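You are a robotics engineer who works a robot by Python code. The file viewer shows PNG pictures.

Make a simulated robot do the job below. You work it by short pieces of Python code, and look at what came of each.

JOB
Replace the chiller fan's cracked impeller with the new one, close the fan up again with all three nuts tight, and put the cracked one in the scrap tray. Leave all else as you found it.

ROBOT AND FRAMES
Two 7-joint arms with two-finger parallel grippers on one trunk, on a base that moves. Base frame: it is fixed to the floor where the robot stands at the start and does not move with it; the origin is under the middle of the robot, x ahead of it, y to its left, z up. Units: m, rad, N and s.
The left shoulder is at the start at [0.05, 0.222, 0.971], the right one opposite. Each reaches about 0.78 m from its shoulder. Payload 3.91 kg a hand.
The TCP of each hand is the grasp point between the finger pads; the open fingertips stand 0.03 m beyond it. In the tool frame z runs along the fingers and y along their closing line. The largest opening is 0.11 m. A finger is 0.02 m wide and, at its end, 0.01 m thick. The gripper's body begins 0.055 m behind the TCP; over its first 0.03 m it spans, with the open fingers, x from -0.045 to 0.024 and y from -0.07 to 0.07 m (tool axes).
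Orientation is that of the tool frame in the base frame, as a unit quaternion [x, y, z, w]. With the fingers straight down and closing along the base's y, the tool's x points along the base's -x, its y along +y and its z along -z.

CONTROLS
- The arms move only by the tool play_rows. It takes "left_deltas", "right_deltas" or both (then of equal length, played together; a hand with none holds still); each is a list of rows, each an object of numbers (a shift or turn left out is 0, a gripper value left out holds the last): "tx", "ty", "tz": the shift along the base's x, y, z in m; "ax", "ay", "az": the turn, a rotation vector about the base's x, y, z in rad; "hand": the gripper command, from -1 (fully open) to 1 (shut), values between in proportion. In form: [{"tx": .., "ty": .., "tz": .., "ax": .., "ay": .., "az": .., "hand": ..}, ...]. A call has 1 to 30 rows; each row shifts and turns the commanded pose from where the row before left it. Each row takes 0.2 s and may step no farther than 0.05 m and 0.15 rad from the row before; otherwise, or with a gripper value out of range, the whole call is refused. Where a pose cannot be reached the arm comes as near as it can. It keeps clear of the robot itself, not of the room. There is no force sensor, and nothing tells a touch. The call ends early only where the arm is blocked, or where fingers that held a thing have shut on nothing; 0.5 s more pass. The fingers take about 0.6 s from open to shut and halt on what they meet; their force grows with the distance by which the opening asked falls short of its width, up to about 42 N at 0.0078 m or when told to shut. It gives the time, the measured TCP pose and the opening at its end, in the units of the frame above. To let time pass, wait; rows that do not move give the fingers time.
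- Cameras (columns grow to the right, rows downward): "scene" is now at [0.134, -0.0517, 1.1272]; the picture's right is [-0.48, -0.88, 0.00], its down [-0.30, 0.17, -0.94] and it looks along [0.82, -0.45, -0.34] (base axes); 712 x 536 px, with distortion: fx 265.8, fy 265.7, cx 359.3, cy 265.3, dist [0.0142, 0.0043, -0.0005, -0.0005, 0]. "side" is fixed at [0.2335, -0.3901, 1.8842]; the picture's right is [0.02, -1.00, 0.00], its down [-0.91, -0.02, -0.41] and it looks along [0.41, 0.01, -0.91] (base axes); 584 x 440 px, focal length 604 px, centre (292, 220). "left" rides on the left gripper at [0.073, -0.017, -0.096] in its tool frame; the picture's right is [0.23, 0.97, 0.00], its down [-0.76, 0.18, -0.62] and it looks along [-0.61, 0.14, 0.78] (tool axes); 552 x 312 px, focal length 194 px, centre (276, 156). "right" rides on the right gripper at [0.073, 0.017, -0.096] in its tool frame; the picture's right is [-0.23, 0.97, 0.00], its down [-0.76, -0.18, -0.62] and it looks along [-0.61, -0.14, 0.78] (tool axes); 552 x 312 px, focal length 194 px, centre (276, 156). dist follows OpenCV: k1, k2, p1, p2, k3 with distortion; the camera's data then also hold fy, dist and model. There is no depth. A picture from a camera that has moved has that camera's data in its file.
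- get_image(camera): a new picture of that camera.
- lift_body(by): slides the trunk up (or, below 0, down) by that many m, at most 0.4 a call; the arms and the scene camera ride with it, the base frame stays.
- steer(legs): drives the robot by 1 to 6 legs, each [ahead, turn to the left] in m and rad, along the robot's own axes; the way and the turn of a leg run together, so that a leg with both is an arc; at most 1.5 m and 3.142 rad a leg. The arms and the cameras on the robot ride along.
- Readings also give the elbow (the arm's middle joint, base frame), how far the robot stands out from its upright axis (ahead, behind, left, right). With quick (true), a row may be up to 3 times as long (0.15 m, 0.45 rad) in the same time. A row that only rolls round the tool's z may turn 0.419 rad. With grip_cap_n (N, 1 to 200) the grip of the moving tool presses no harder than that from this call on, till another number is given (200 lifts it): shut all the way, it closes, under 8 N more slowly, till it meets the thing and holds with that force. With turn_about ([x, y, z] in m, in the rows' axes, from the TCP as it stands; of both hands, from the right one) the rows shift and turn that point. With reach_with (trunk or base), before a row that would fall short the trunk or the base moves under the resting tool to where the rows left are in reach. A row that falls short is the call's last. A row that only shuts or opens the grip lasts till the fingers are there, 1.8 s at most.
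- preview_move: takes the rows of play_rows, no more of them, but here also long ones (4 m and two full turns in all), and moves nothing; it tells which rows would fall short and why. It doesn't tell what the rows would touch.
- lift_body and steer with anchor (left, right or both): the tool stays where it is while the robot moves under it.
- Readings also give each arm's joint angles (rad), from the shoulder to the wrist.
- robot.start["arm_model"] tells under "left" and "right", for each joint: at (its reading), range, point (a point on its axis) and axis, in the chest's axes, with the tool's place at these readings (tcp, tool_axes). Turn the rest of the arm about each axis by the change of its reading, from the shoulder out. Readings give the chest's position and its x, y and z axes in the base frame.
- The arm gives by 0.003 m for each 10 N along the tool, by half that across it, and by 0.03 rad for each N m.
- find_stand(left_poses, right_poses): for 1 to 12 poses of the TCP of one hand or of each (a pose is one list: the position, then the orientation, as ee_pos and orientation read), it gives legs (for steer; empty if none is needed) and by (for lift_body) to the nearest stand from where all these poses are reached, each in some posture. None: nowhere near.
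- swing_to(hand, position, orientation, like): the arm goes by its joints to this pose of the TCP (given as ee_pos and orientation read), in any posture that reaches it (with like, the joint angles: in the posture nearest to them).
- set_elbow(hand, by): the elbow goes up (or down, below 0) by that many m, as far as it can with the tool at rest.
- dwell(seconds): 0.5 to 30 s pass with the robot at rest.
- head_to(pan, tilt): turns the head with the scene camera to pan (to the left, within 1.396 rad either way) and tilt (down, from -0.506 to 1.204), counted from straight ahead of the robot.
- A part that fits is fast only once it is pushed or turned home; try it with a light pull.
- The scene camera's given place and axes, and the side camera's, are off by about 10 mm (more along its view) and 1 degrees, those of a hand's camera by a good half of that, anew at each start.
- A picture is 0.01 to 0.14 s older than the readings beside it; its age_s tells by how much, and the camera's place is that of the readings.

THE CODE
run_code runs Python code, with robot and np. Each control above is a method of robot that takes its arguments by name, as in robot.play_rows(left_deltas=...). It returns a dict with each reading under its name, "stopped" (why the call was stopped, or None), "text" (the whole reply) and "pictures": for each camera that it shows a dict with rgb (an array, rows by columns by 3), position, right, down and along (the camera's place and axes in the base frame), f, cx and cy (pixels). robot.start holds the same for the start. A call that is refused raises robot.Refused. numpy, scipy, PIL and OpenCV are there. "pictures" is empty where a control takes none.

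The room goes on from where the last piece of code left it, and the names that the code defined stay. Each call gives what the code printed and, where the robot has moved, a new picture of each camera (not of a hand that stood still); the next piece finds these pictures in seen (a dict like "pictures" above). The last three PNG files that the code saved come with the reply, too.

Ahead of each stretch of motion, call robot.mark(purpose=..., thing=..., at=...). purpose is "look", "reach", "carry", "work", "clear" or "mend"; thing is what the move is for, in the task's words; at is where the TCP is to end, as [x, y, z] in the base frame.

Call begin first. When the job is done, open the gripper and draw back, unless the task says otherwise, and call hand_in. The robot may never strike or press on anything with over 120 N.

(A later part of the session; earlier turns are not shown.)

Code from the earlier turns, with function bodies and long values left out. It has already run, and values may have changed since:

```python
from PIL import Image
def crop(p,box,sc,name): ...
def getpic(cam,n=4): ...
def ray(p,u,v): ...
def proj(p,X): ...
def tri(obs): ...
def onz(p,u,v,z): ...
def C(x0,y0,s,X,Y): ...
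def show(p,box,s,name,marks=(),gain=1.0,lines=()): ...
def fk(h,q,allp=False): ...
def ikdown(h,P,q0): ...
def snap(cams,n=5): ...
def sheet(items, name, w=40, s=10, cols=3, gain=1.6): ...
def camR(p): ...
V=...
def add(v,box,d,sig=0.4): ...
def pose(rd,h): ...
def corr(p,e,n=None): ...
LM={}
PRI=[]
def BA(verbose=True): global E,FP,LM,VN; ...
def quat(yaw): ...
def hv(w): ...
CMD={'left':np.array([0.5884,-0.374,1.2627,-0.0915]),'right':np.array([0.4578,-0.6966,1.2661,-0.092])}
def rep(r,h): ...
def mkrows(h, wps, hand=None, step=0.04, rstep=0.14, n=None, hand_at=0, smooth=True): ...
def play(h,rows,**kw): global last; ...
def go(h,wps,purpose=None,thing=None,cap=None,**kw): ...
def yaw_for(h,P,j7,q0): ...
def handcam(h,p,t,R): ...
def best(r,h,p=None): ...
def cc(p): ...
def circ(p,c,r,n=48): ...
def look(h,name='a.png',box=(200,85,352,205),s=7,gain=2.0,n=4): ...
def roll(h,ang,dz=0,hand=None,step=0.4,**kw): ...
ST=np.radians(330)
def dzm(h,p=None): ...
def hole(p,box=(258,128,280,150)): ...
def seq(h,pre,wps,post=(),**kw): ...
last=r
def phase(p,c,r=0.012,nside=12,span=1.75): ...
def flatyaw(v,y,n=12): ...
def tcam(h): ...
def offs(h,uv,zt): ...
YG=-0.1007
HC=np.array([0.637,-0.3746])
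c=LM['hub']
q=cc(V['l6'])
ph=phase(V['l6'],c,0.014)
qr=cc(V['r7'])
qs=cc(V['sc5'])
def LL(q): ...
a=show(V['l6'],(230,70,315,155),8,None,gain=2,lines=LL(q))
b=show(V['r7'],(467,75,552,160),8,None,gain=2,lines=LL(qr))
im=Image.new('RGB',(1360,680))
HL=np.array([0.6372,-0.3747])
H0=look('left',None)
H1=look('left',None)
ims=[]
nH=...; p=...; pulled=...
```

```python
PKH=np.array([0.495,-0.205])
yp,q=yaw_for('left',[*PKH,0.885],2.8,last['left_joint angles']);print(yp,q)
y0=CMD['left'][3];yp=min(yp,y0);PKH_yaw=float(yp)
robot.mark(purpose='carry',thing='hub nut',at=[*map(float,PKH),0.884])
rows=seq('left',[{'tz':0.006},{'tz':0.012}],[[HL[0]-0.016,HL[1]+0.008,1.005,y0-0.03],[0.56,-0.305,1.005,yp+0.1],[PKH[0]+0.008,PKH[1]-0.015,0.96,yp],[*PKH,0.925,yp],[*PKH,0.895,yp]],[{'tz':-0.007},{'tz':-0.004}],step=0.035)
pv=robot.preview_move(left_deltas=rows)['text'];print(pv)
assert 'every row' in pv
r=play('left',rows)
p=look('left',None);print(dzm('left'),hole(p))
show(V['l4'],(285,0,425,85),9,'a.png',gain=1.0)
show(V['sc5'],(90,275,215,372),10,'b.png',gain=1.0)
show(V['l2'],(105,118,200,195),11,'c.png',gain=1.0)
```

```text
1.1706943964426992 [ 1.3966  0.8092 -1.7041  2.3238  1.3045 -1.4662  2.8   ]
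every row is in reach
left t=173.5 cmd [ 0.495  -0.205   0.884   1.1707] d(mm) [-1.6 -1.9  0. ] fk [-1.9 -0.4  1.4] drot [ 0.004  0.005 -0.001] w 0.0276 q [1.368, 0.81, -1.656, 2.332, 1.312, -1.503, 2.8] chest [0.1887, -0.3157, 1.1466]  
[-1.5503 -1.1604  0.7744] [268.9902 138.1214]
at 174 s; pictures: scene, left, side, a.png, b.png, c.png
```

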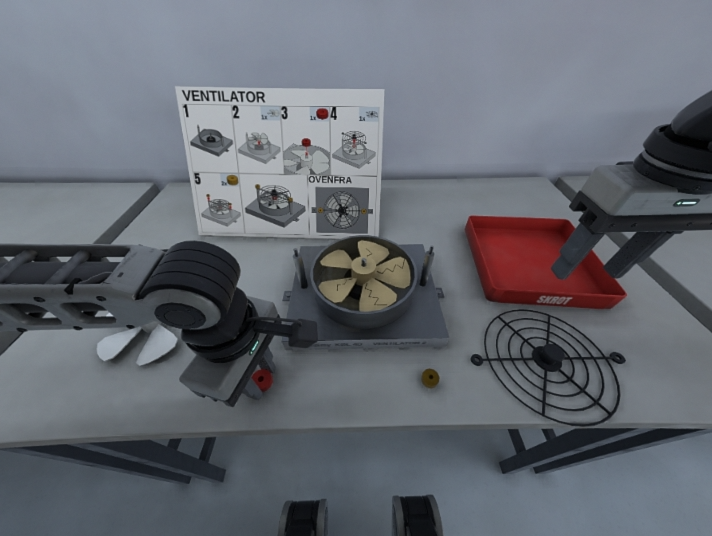

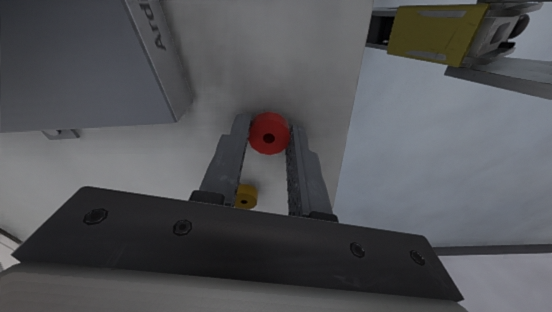

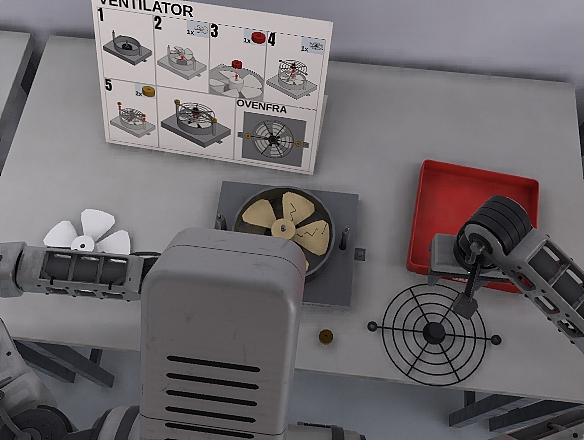

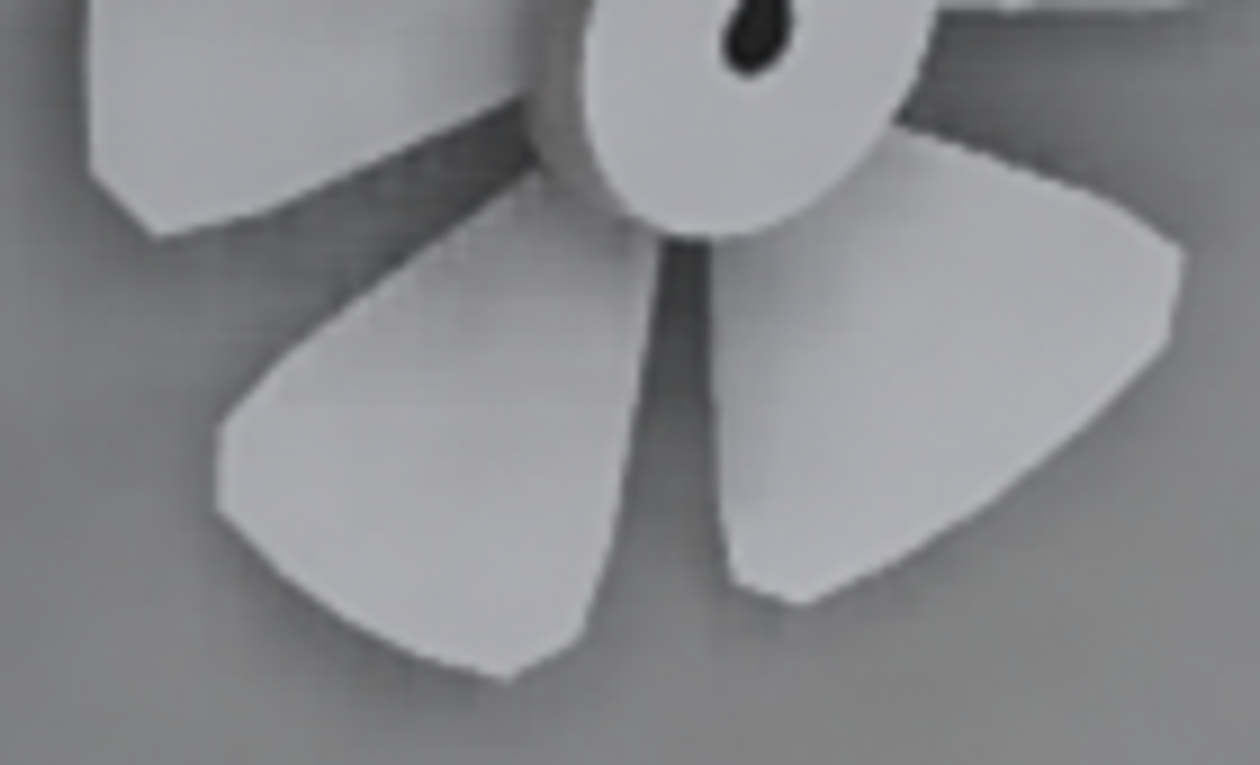

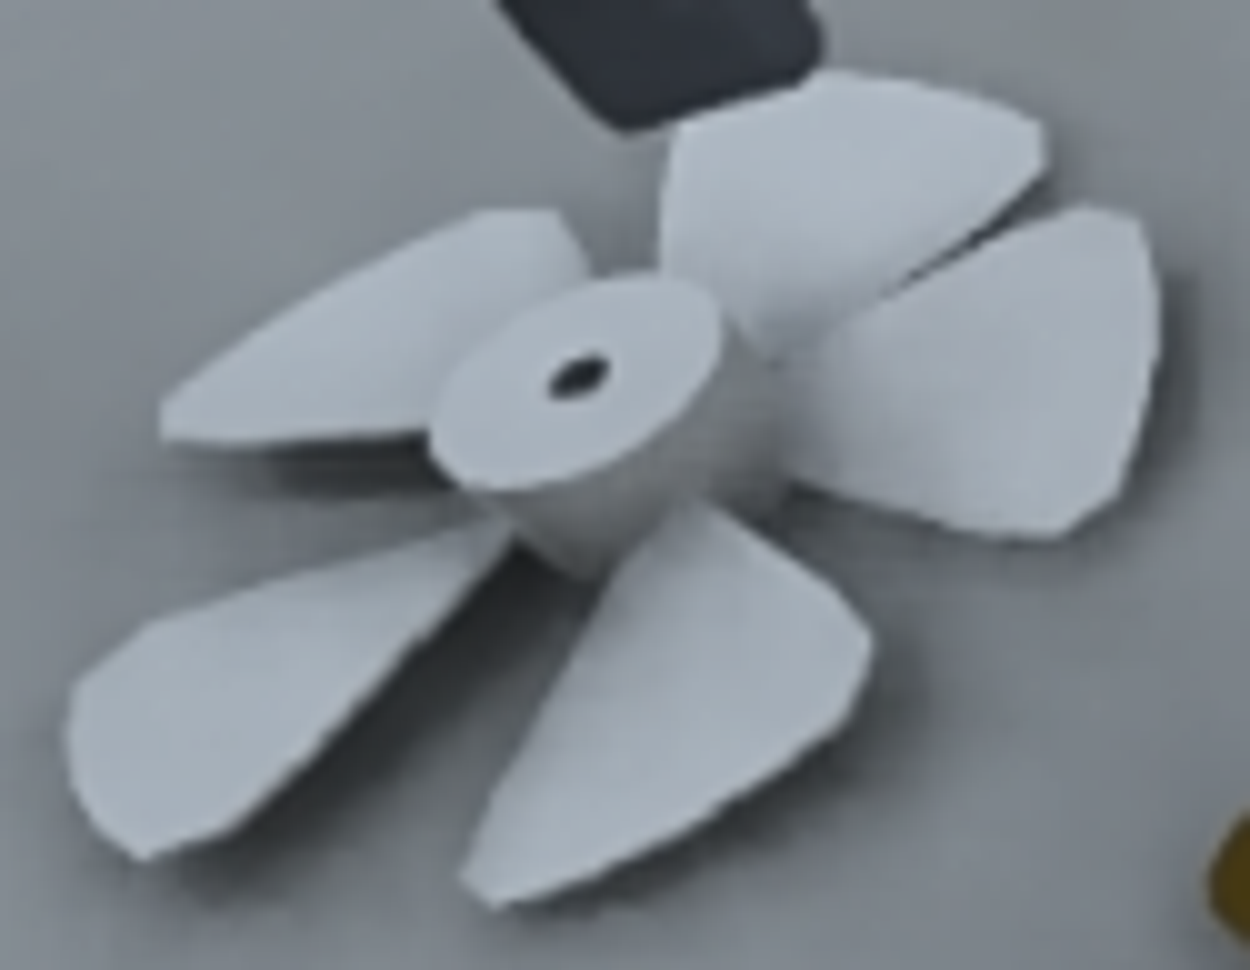

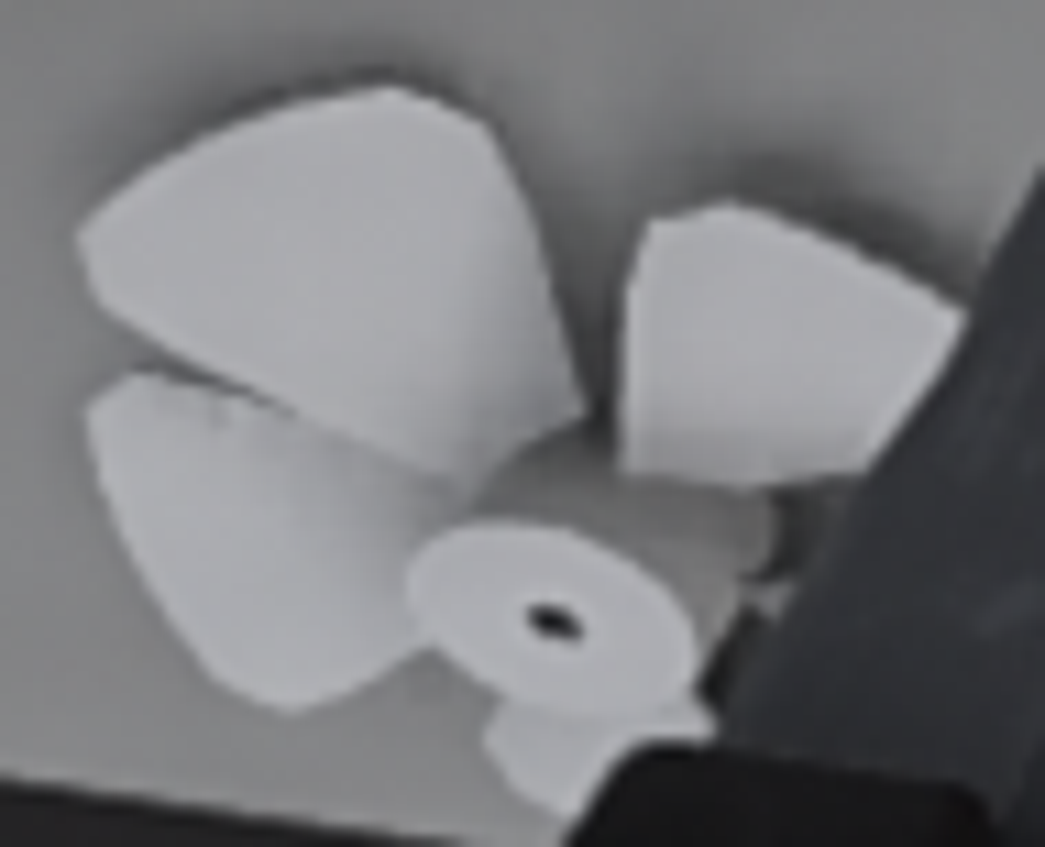

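```python
sdc,s5,l2c,l4c=[cc(V[k]) for k in('sd','sc5','l2','l4')]
def pol(X,c):d=X-c;return round(np.hypot(*d[:2]),4),round(np.degrees(np.arctan2(d[1],d[0])),1),round(d[2],4)
for a,b,c_,d in [((835,312),(1085,205),(650,222),(583,638)),((880,340),(1138,218),(730,202),(510,682)),((888,588),(1120,497),None,(217,508)),((835,620),(1062,540),None,(220,430)),((597,437),None,(620,470),None),((612,543),(790,482),None,(540,165))]:
    o=[(sdc,*C(30,195,9,*a))]+([(s5,*C(90,275,10,*b))] if b else [])+([(l2c,*C(105,118,11,*c_))] if c_ else [])+([(l4c,*C(285,0,9,*d))] if d else [])
    X,e=tri(o);print(pol(X,LM['imp']),e)
# old impeller blade corners
l6c=cc(V['l6']);top=np.r_[HC,0.9325]
for XY,dz in [((865,94),-.02),((915,95),-.02),((952,282),-.008),((922,311),-.008)]:
    print(pol(onz(l6c,*C(60,0,3.2,*XY),0.9325+dz),top))
P6=snap(['scene','right'],6)
show(P6['scene'],(305,230,425,330),10,'a.png',gain=1.5)
show(P6['right'],(440,50,552,170),9,'b.png',gain=1.6)
```

```text
(np.float64(0.0744), np.float64(-58.7), np.float64(-0.0131)) [0.0011, 0.0004, 0.0005, 0.0008]
(np.float64(0.0814), np.float64(-65.2), np.float64(-0.0143)) [0.0015, 0.0008, 0.0005, 0.0007]
(np.float64(0.0815), np.float64(-102.4), np.float64(-0.0251)) [0.0004, 0.0002, 0.0003]
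(np.float64(0.0743), np.float64(-108.5), np.float64(-0.0269)) [0.0016, 0.0008, 0.0009]
(np.float64(0.0219), np.float64(-60.7), np.float64(-0.0145)) [0.0002, 0.0002]
(np.float64(0.0223), np.float64(-106.1), np.float64(-0.0275)) [0.0014, 0.0006, 0.0008]
(np.float64(0.0741), np.float64(-72.1), np.float64(-0.02))
(np.float64(0.0818), np.float64(-78.7), np.float64(-0.02))
(np.float64(0.0754), np.float64(-109.7), np.float64(-0.008))
(np.float64(0.068), np.float64(-114.8), np.float64(-0.008))
at 174 s; pictures: a.png, b.png
```

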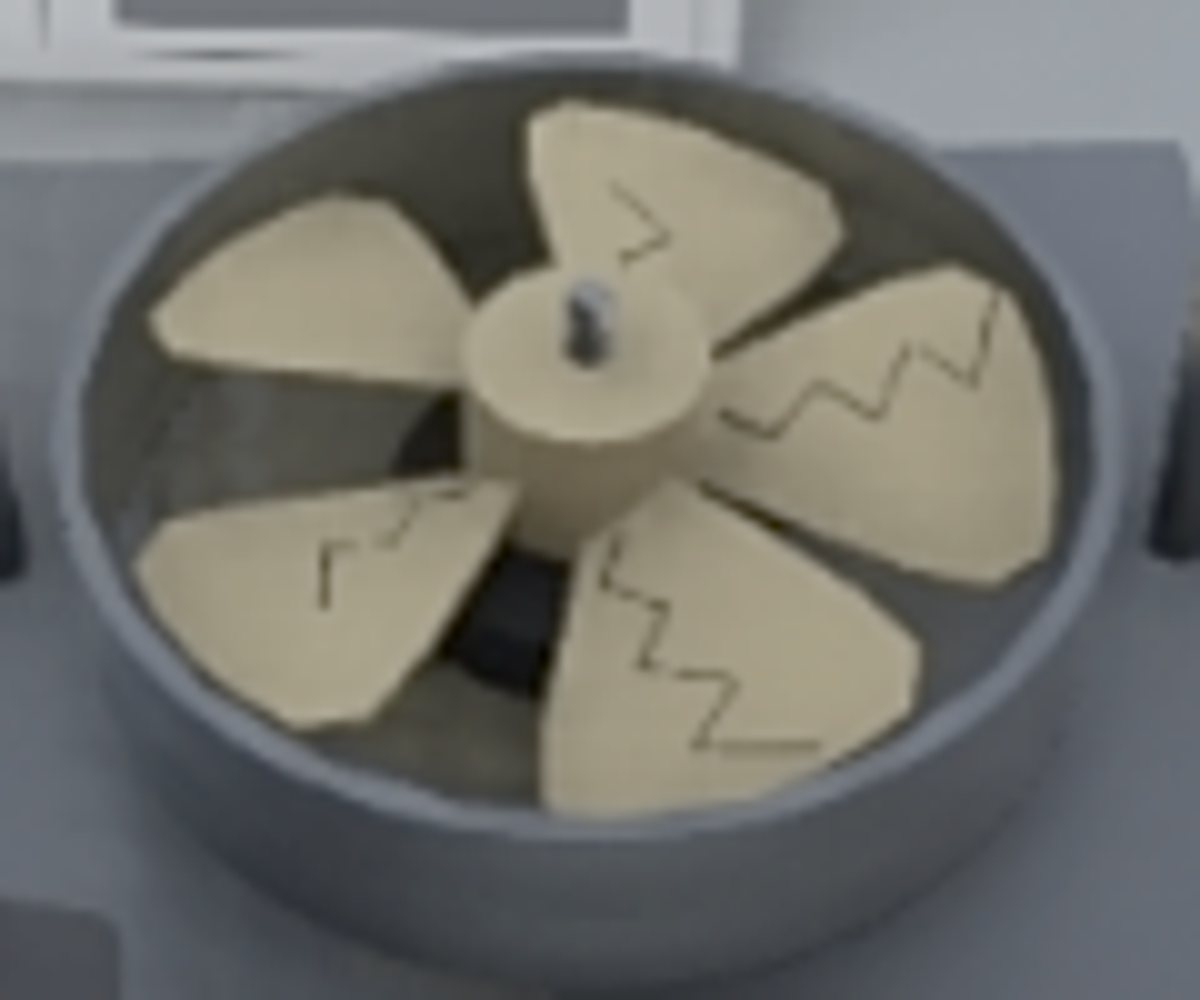

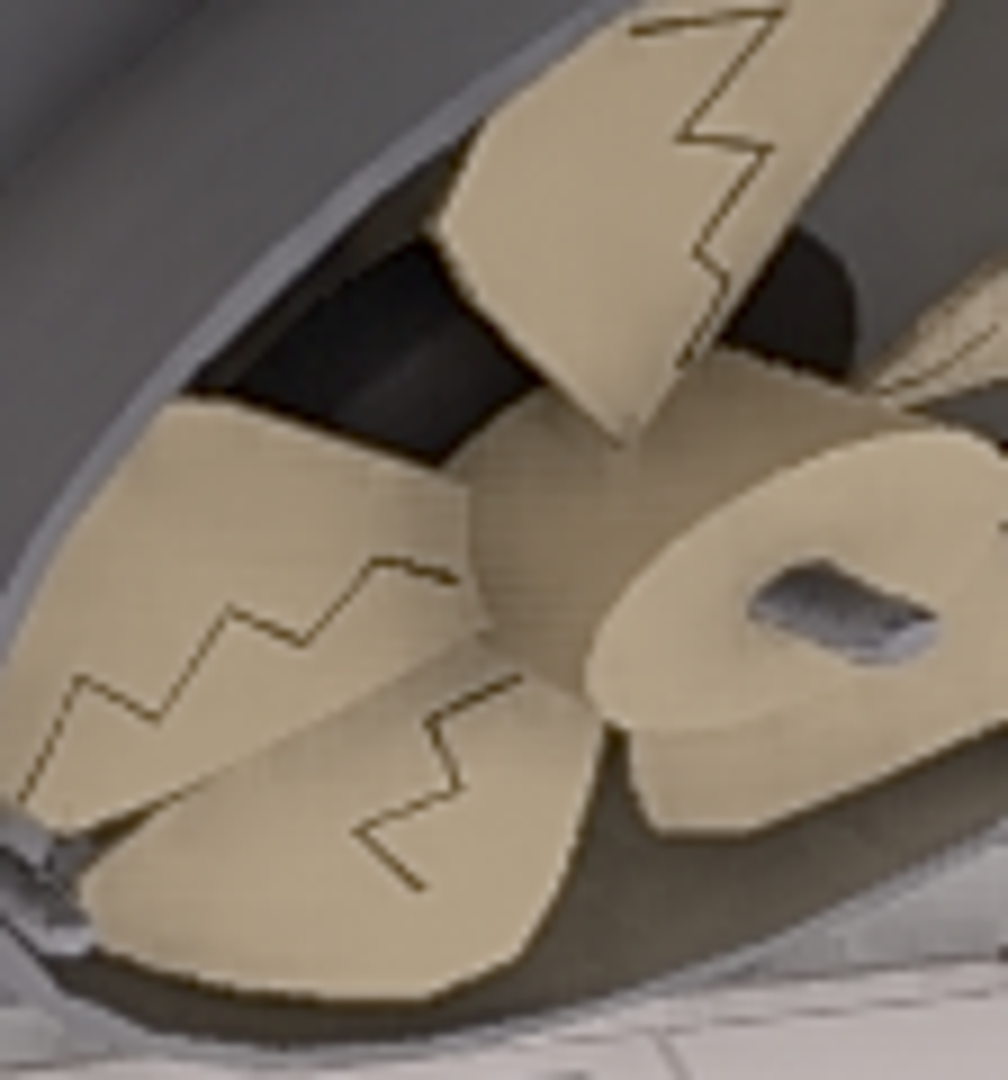

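```python
def play2(L,R,**kw):
    global last
    n=max(len(L),len(R));L=L+[{'tx':0.0}]*(n-len(L));R=R+[{'tx':0.0}]*(n-len(R))
    for i in range(0,n,30):
        r=robot.play_rows(left_deltas=L[i:i+30],right_deltas=R[i:i+30],**kw);last=r
        for h,ch in(('left',L[i:i+30]),('right',R[i:i+30])):
            CMD[h]=CMD[h]+np.array([[x.get(k,0) for k in('tx','ty','tz','az')] for x in ch]).sum(0);rep(r,h)
        if r['stopped']: print(r['text']);raise RuntimeError('stopped')
    return r
IM=LM['imp'][:2].copy();YI=0.9
robot.mark(purpose='clear',thing='hub nut',at=[*map(float,IM),0.94])
r=play('left',seq('left',[{'tz':-0.0005,'hand':hv(0.058)},{'tz':0.0},{'tz':0.01},{'tz':0.02}],[[0.51,-0.18,0.95,1.15],[0.60,-0.045,0.96,YI],[*IM,0.94,YI]],step=0.035))
V['l8']=look('left','b.png',box=(130,0,420,220),s=4.5,gain=1.2,n=6)
HR=np.array([0.6367,-0.3747])
robot.mark(purpose='reach',thing='cracked impeller',at=[*map(float,HR),0.951])
r=play('right',seq('right',[],[[0.575,-0.46,1.035,YG],[0.625,-0.39,1.02,YG],[*HR,0.995,YG],[*HR,0.962,YG]],[{'tz':-0.007},{'tz':-0.004}],step=0.035,hand=0.058))
V['r8']=look('right',None,n=6);print(dzm('right'))
q=cc(V['r8']);tq=tcam('right')
show(V['r8'],(200,85,352,205),7,'a.png',gain=1.8,lines=[circ(tq,[0,0,0.0195],.02)],marks=[proj(tq,[0,0,0.0195]),proj(tq,[0,0,0.0065])])
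```

```text
left t=176.8 cmd [ 0.6225 -0.012   0.94    0.9   ] d(mm) [0.5 0.5 0.5] fk [0.1 0.7 2.4] drot [0.003 0.004 0.002] w 0.0579 q [1.491, 1.255, -1.524, 1.895, 1.536, -1.553, 1.634] chest [0.1886, -0.3157, 1.1466]  
right t=179.7 cmd [ 0.6367 -0.3747  0.951  -0.1007] d(mm) [-0.2  1.   0. ] fk [-0.6  0.3  2.1] drot [-0.002 -0.002  0.001] w 0.0587 q [1.562, 0.276, -1.571, 1.529, -1.581, 1.567, -1.881] chest [0.1887, -0.3157, 1.1468]  
[-0.4596  0.4382  1.5964]
at 180 s; pictures: scene, right, left, side, b.png, a.png
```

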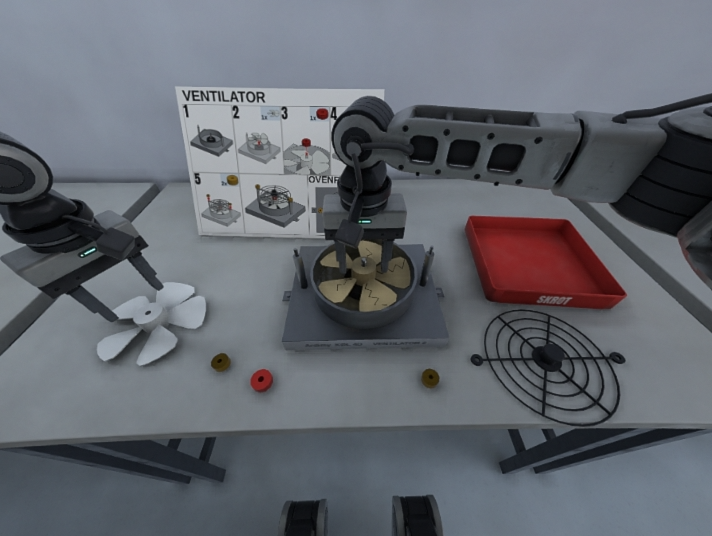

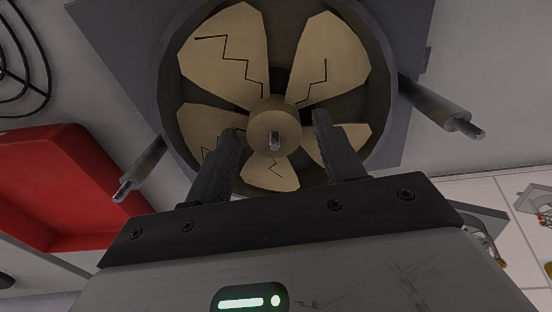

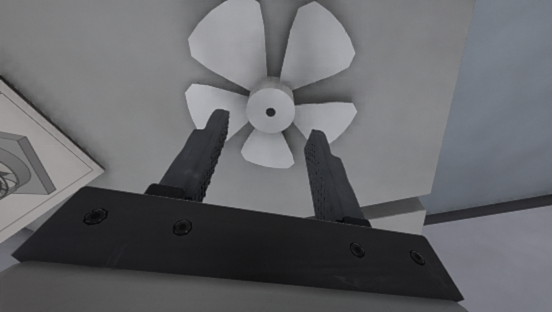

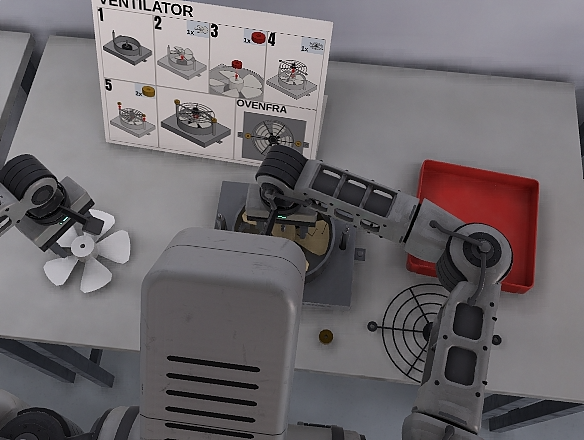

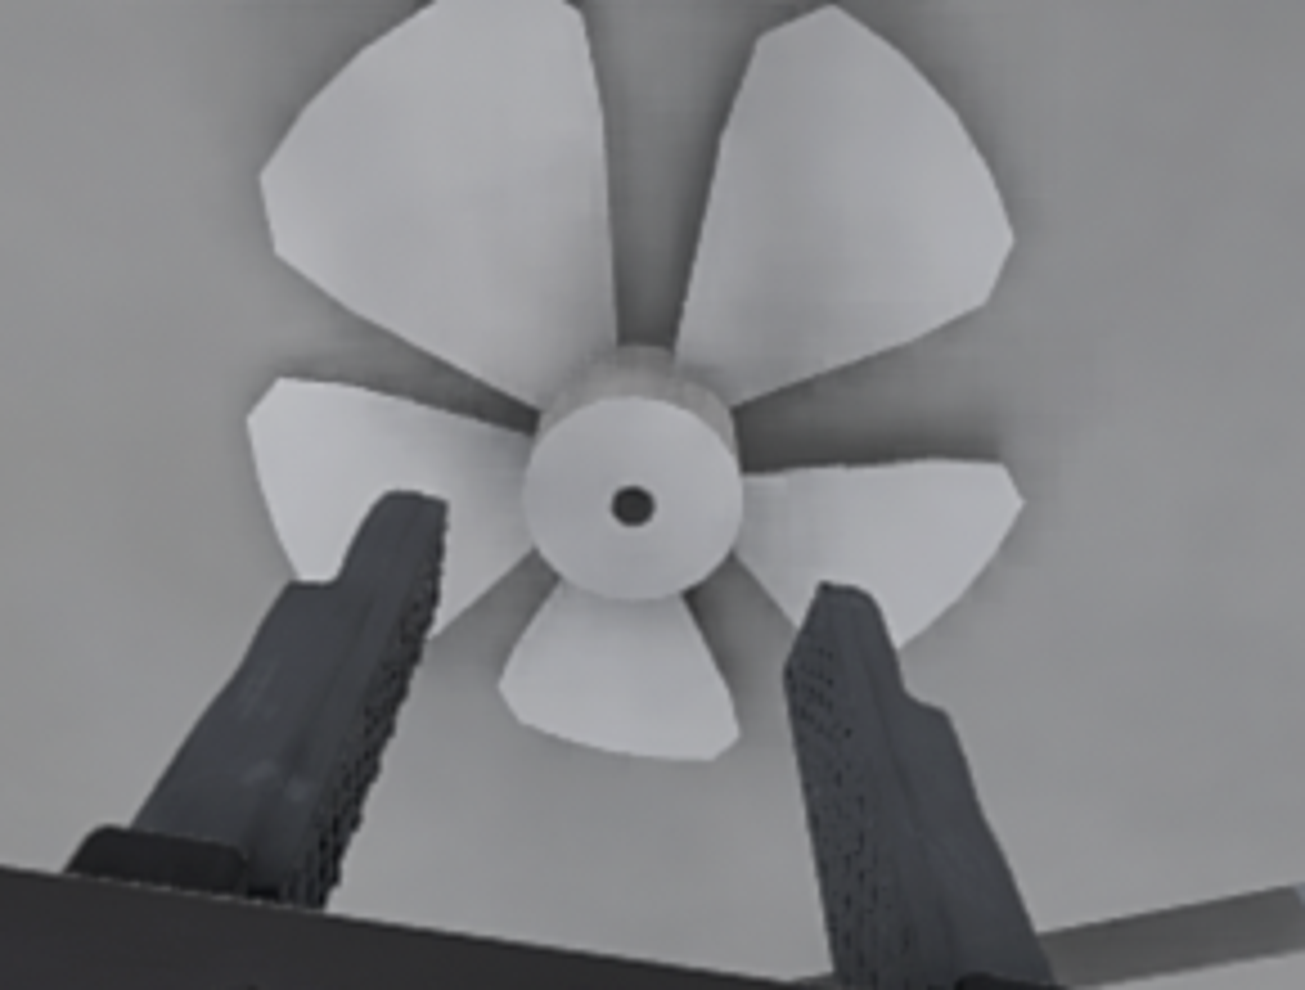

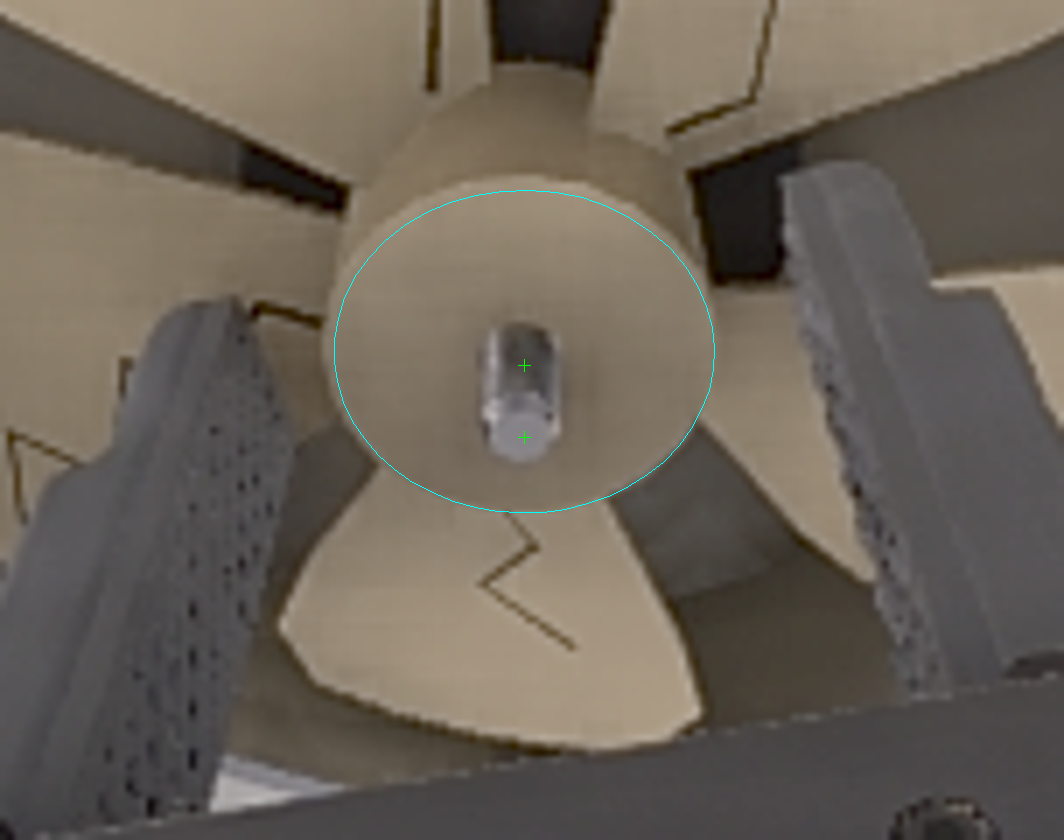

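```python
robot.mark(purpose='work',thing='cracked impeller',at=[*map(float,HR),1.0])
r=play('right',[{'tz':-0.001,'ty':-0.0004,'hand':hv(0.048)},{'hand':1.0}],grip_cap_n=35)
O0=look('right',None);d0=dzm('right');print(d0)
r=play('right',[{'tz':0.003},{'tz':0.005}]);d=dzm('right');print(d)
if d[2]>-1.5:
    r=play('right',[{'tz':0.007},{'tz':0.012},{'tz':0.014},{'tz':0.014},{'tz':0.018},{'tz':0.012}])
O1=look('right',None);print(dzm('right'))
sheet([(O0,205,55),(O1,205,55)],'a.png',w=140,s=5,gain=1.8)
```

```text
right t=180.8 cmd [ 0.6367 -0.3751  0.95   -0.1007] d(mm) [-0.6 -0.5  1.9] fk [-0.8 -0.1  2.3] drot [-0.    -0.002 -0.001] w 0.0409 q [1.56, 0.279, -1.571, 1.532, -1.583, 1.566, -1.881] chest [0.1887, -0.3157, 1.1468]  
[ 0.0487 -0.6715  2.1797]
right t=181.5 cmd [ 0.6367 -0.3751  0.958  -0.1007] d(mm) [-0.6  0.8  1.8] fk [-0.6 -0.4  2.2] drot [-0.    -0.002  0.001] w 0.0409 q [1.573, 0.279, -1.562, 1.531, -1.571, 1.58, -1.881] chest [0.1886, -0.3157, 1.1468]  
[ 0.1125 -0.0717  1.8923]
right t=183.1 cmd [ 0.6367 -0.3751  1.035  -0.1007] d(mm) [-1.4  0.   1.1] fk [-1.7  0.5  2.7] drot [-0.    -0.002  0.001] w 0.0409 q [1.696, 0.265, -1.471, 1.496, -1.459, 1.709, -1.89] chest [0.1887, -0.3157, 1.1468]  
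[-1.0834  0.3817  1.9353]
at 183 s; pictures: scene, right, side, a.png
```

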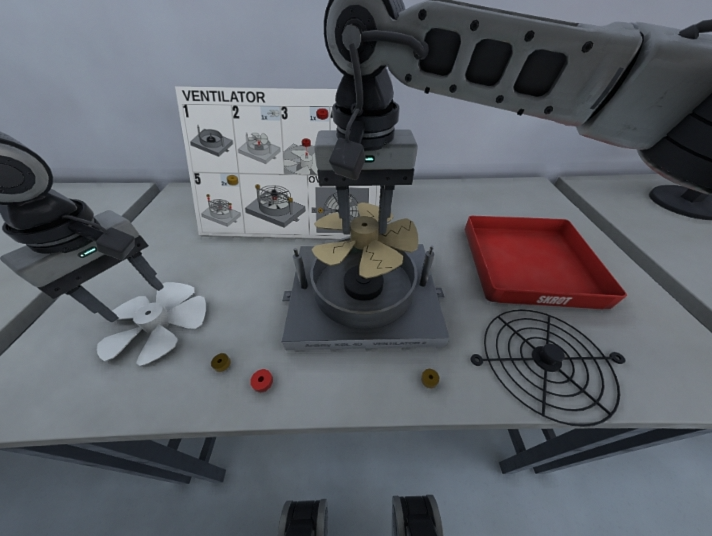

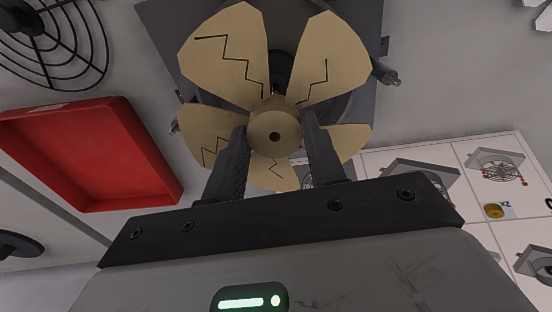

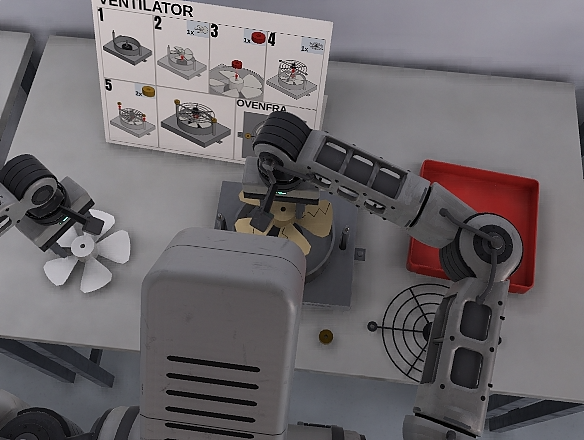

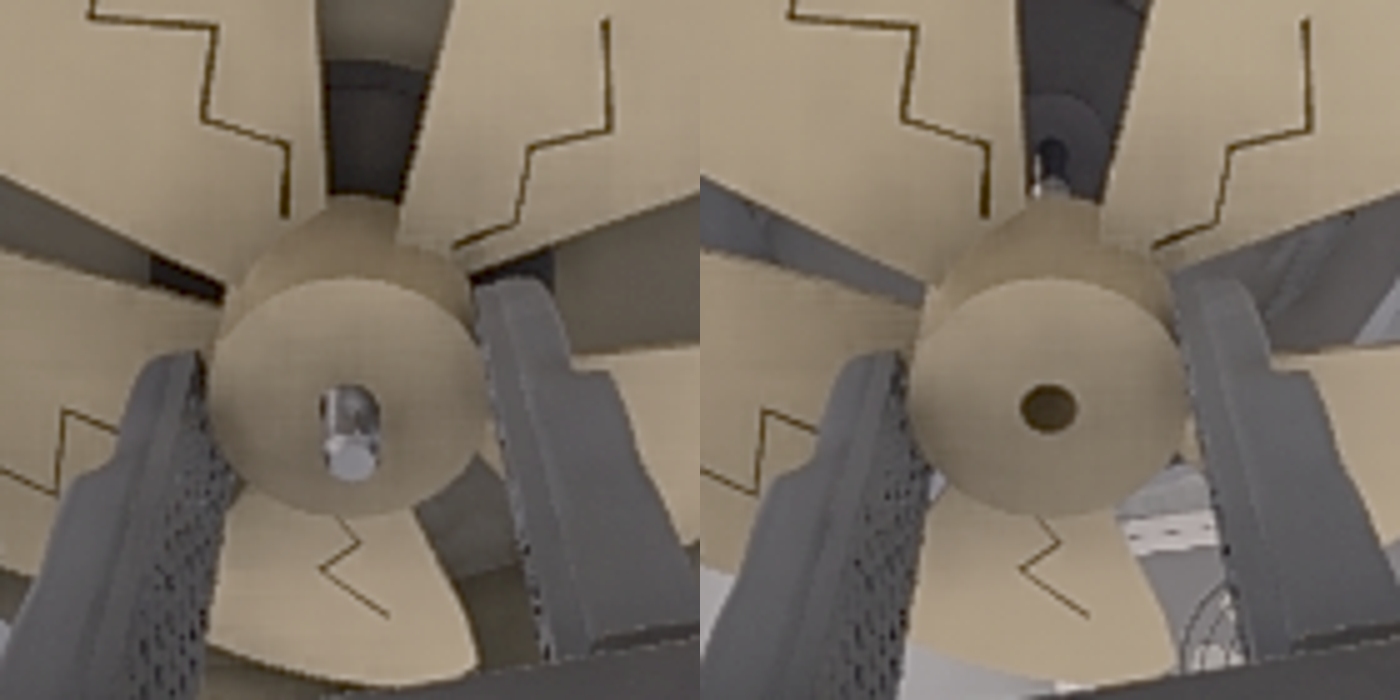

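```python
TR=np.array([0.677,-0.7255])
robot.mark(purpose='carry',thing='cracked impeller',at=[*map(float,TR),0.901])
rows=seq('right',[],[[0.645,-0.46,1.042,YG],[0.668,-0.65,1.025,YG],[*TR,0.975,YG],[*TR,0.912,YG]],[{'tz':-0.007},{'tz':-0.004}],step=0.035)
pv=robot.preview_move(right_deltas=rows)['text'];print(pv)
assert 'every row' in pv
r=play('right',rows);print(dzm('right'))
P7=snap(['scene','side'],6)
show(P7['scene'],(325,240,405,320),12,'a.png',gain=1.8)
show(P7['side'],(400,150,550,300),6,'b.png',gain=1.3)
```

```text
every row is in reach
right t=186.6 cmd [ 0.677  -0.7255  0.901  -0.1007] d(mm) [0.7 1.3 2.4] fk [-0.1  1.3  3.6] drot [-0.    -0.002 -0.001] w 0.0409 q [1.452, 0.904, -1.55, 1.262, -1.618, 1.477, -2.775] chest [0.1899, -0.3161, 1.1453]  
[0.9792 0.9978 3.0582]
at 187 s; pictures: scene, right, side, a.png, b.png
```

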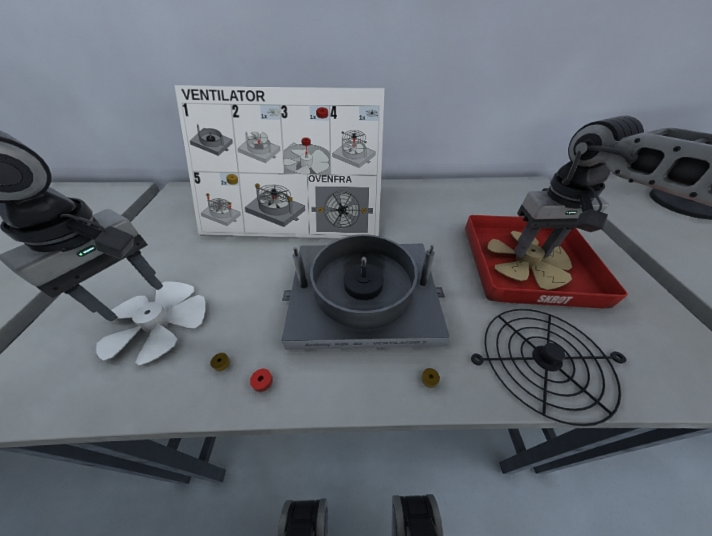

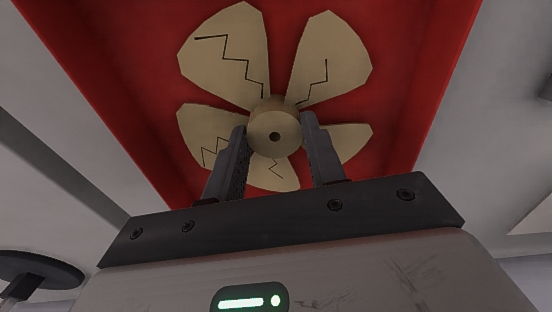

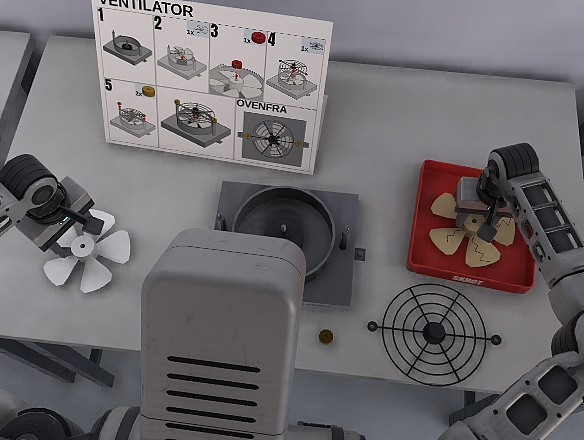

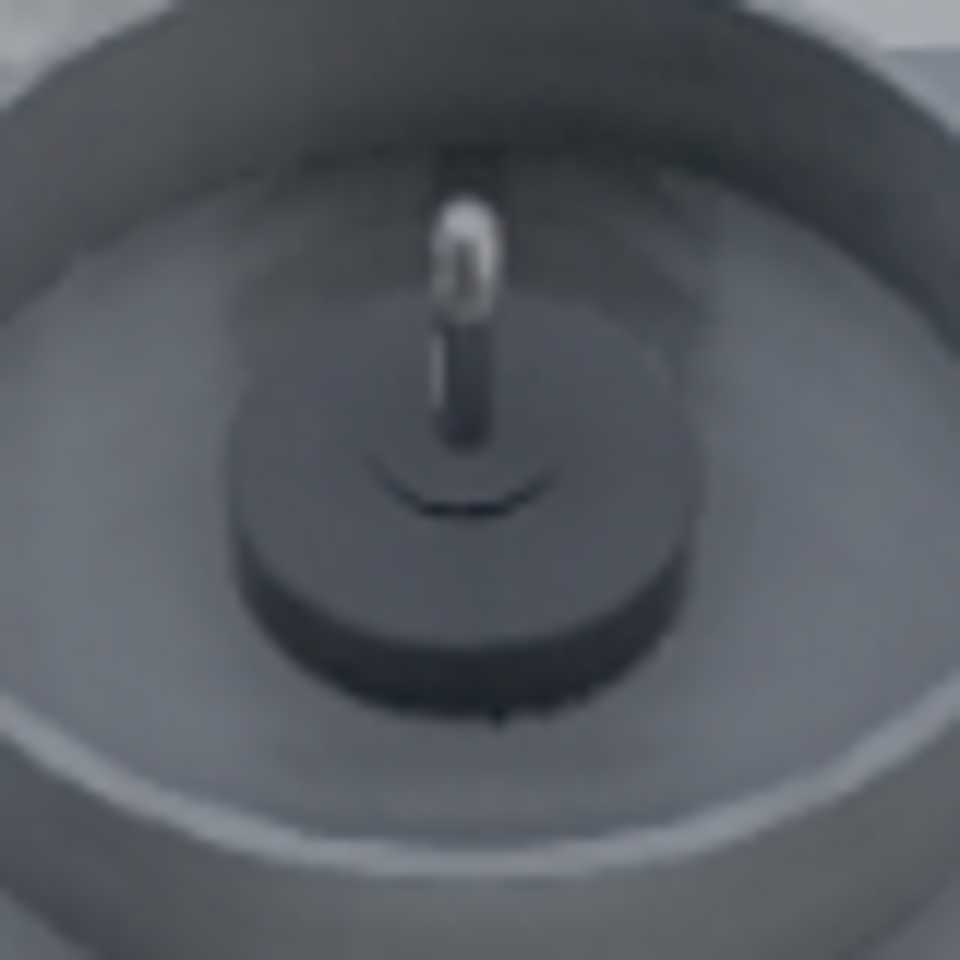

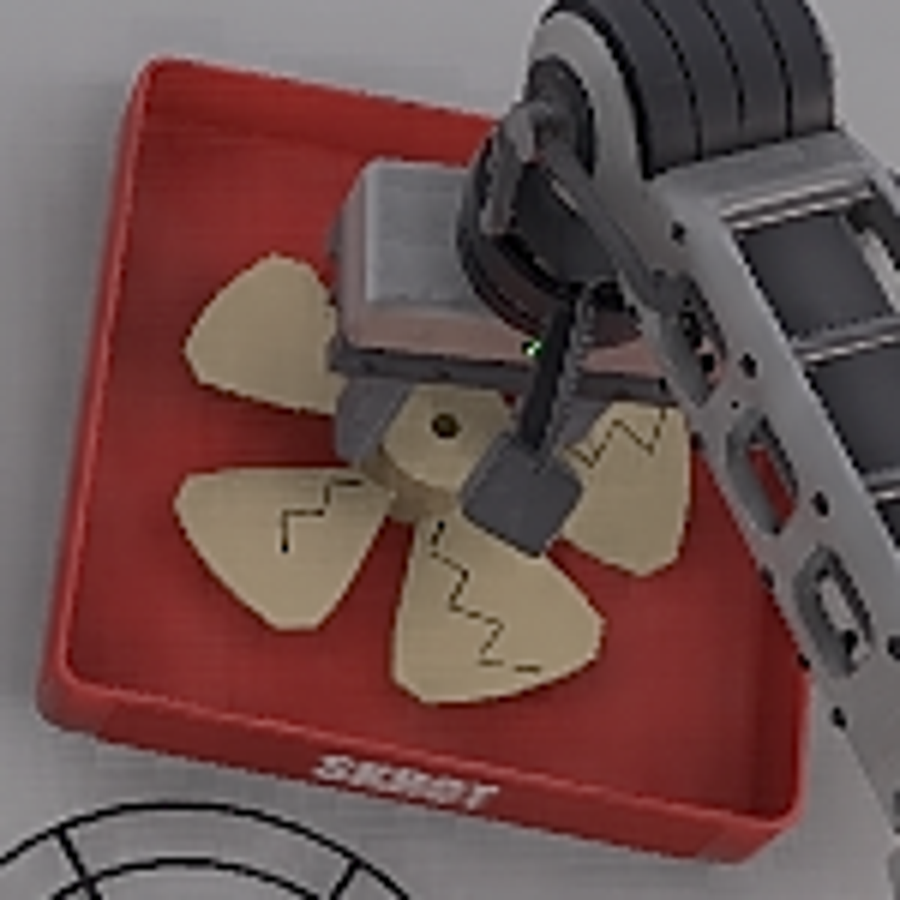

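```python
robot.mark(purpose='clear',thing='cracked impeller',at=[0.53,-0.635,1.035])
r=play('right',seq('right',[{'tz':0.0005,'hand':hv(0.058)},{'tz':0.0},{'tz':0.012},{'tz':0.025}],[[0.655,-0.712,0.985,YG],[0.53,-0.635,1.035,YG]],step=0.035))
uv=hole(V['l8'],(262,104,280,121));X=onz(cc(V['l8']),*uv,LM['imp'][2]);print(uv,X)
zt=V['l8']['position'][2]-0.096-LM['imp'][2]
ot,ob=offs('left',uv,zt);print(zt,ot,ob)
IM2=CMD['left'][:2]+ob
r=go('left',[[*IM2,0.8977,YI]],'reach','new impeller',step=0.016)
I0=look('left',None,n=6);print(dzm('left'));uv=hole(I0);print(uv,offs('left',uv,0.019))
tl=tcam('left')
show(I0,(200,85,352,205),7,'a.png',gain=1.2,lines=[circ(tl,[0,0,0.019],.0205)],marks=[proj(tl,[0,0,0.019])])
V['r9']=look('right','b.png',box=(380,20,552,190),s=6,n=6)
```

```text
right t=189.5 cmd [ 0.53   -0.635   1.035  -0.1007] d(mm) [-0.9  0.2  2.6] fk [-0.5  0.3  2.7] drot [-0.    -0.006 -0.001] w 0.0579 q [1.691, 1.196, -1.419, 2.066, -1.408, 1.777, -2.243] chest [0.1893, -0.3161, 1.1463]  
[270.6181 112.4728] [ 0.6228 -0.011   0.8796]
0.061645442443633125 [-0.0003  0.    ] [0.0001 0.0002]
left t=190.8 cmd [ 0.6226 -0.0117  0.8977  0.9   ] d(mm) [-1.4  1.2  1.4] fk [-1.6 -0.8  1.8] drot [0.005 0.003 0.002] w 0.0579 q [1.401, 1.244, -1.559, 1.885, 1.47, -1.449, 1.639] chest [0.1893, -0.316, 1.1463]  
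[-1.2461 -0.0901  1.5834]
[267.7788 140.5996] (array([-0.0005, -0.0007]), array([ 0.0008, -0.0001]))
at 191 s; pictures: scene, right, left, side, a.png, b.png
```

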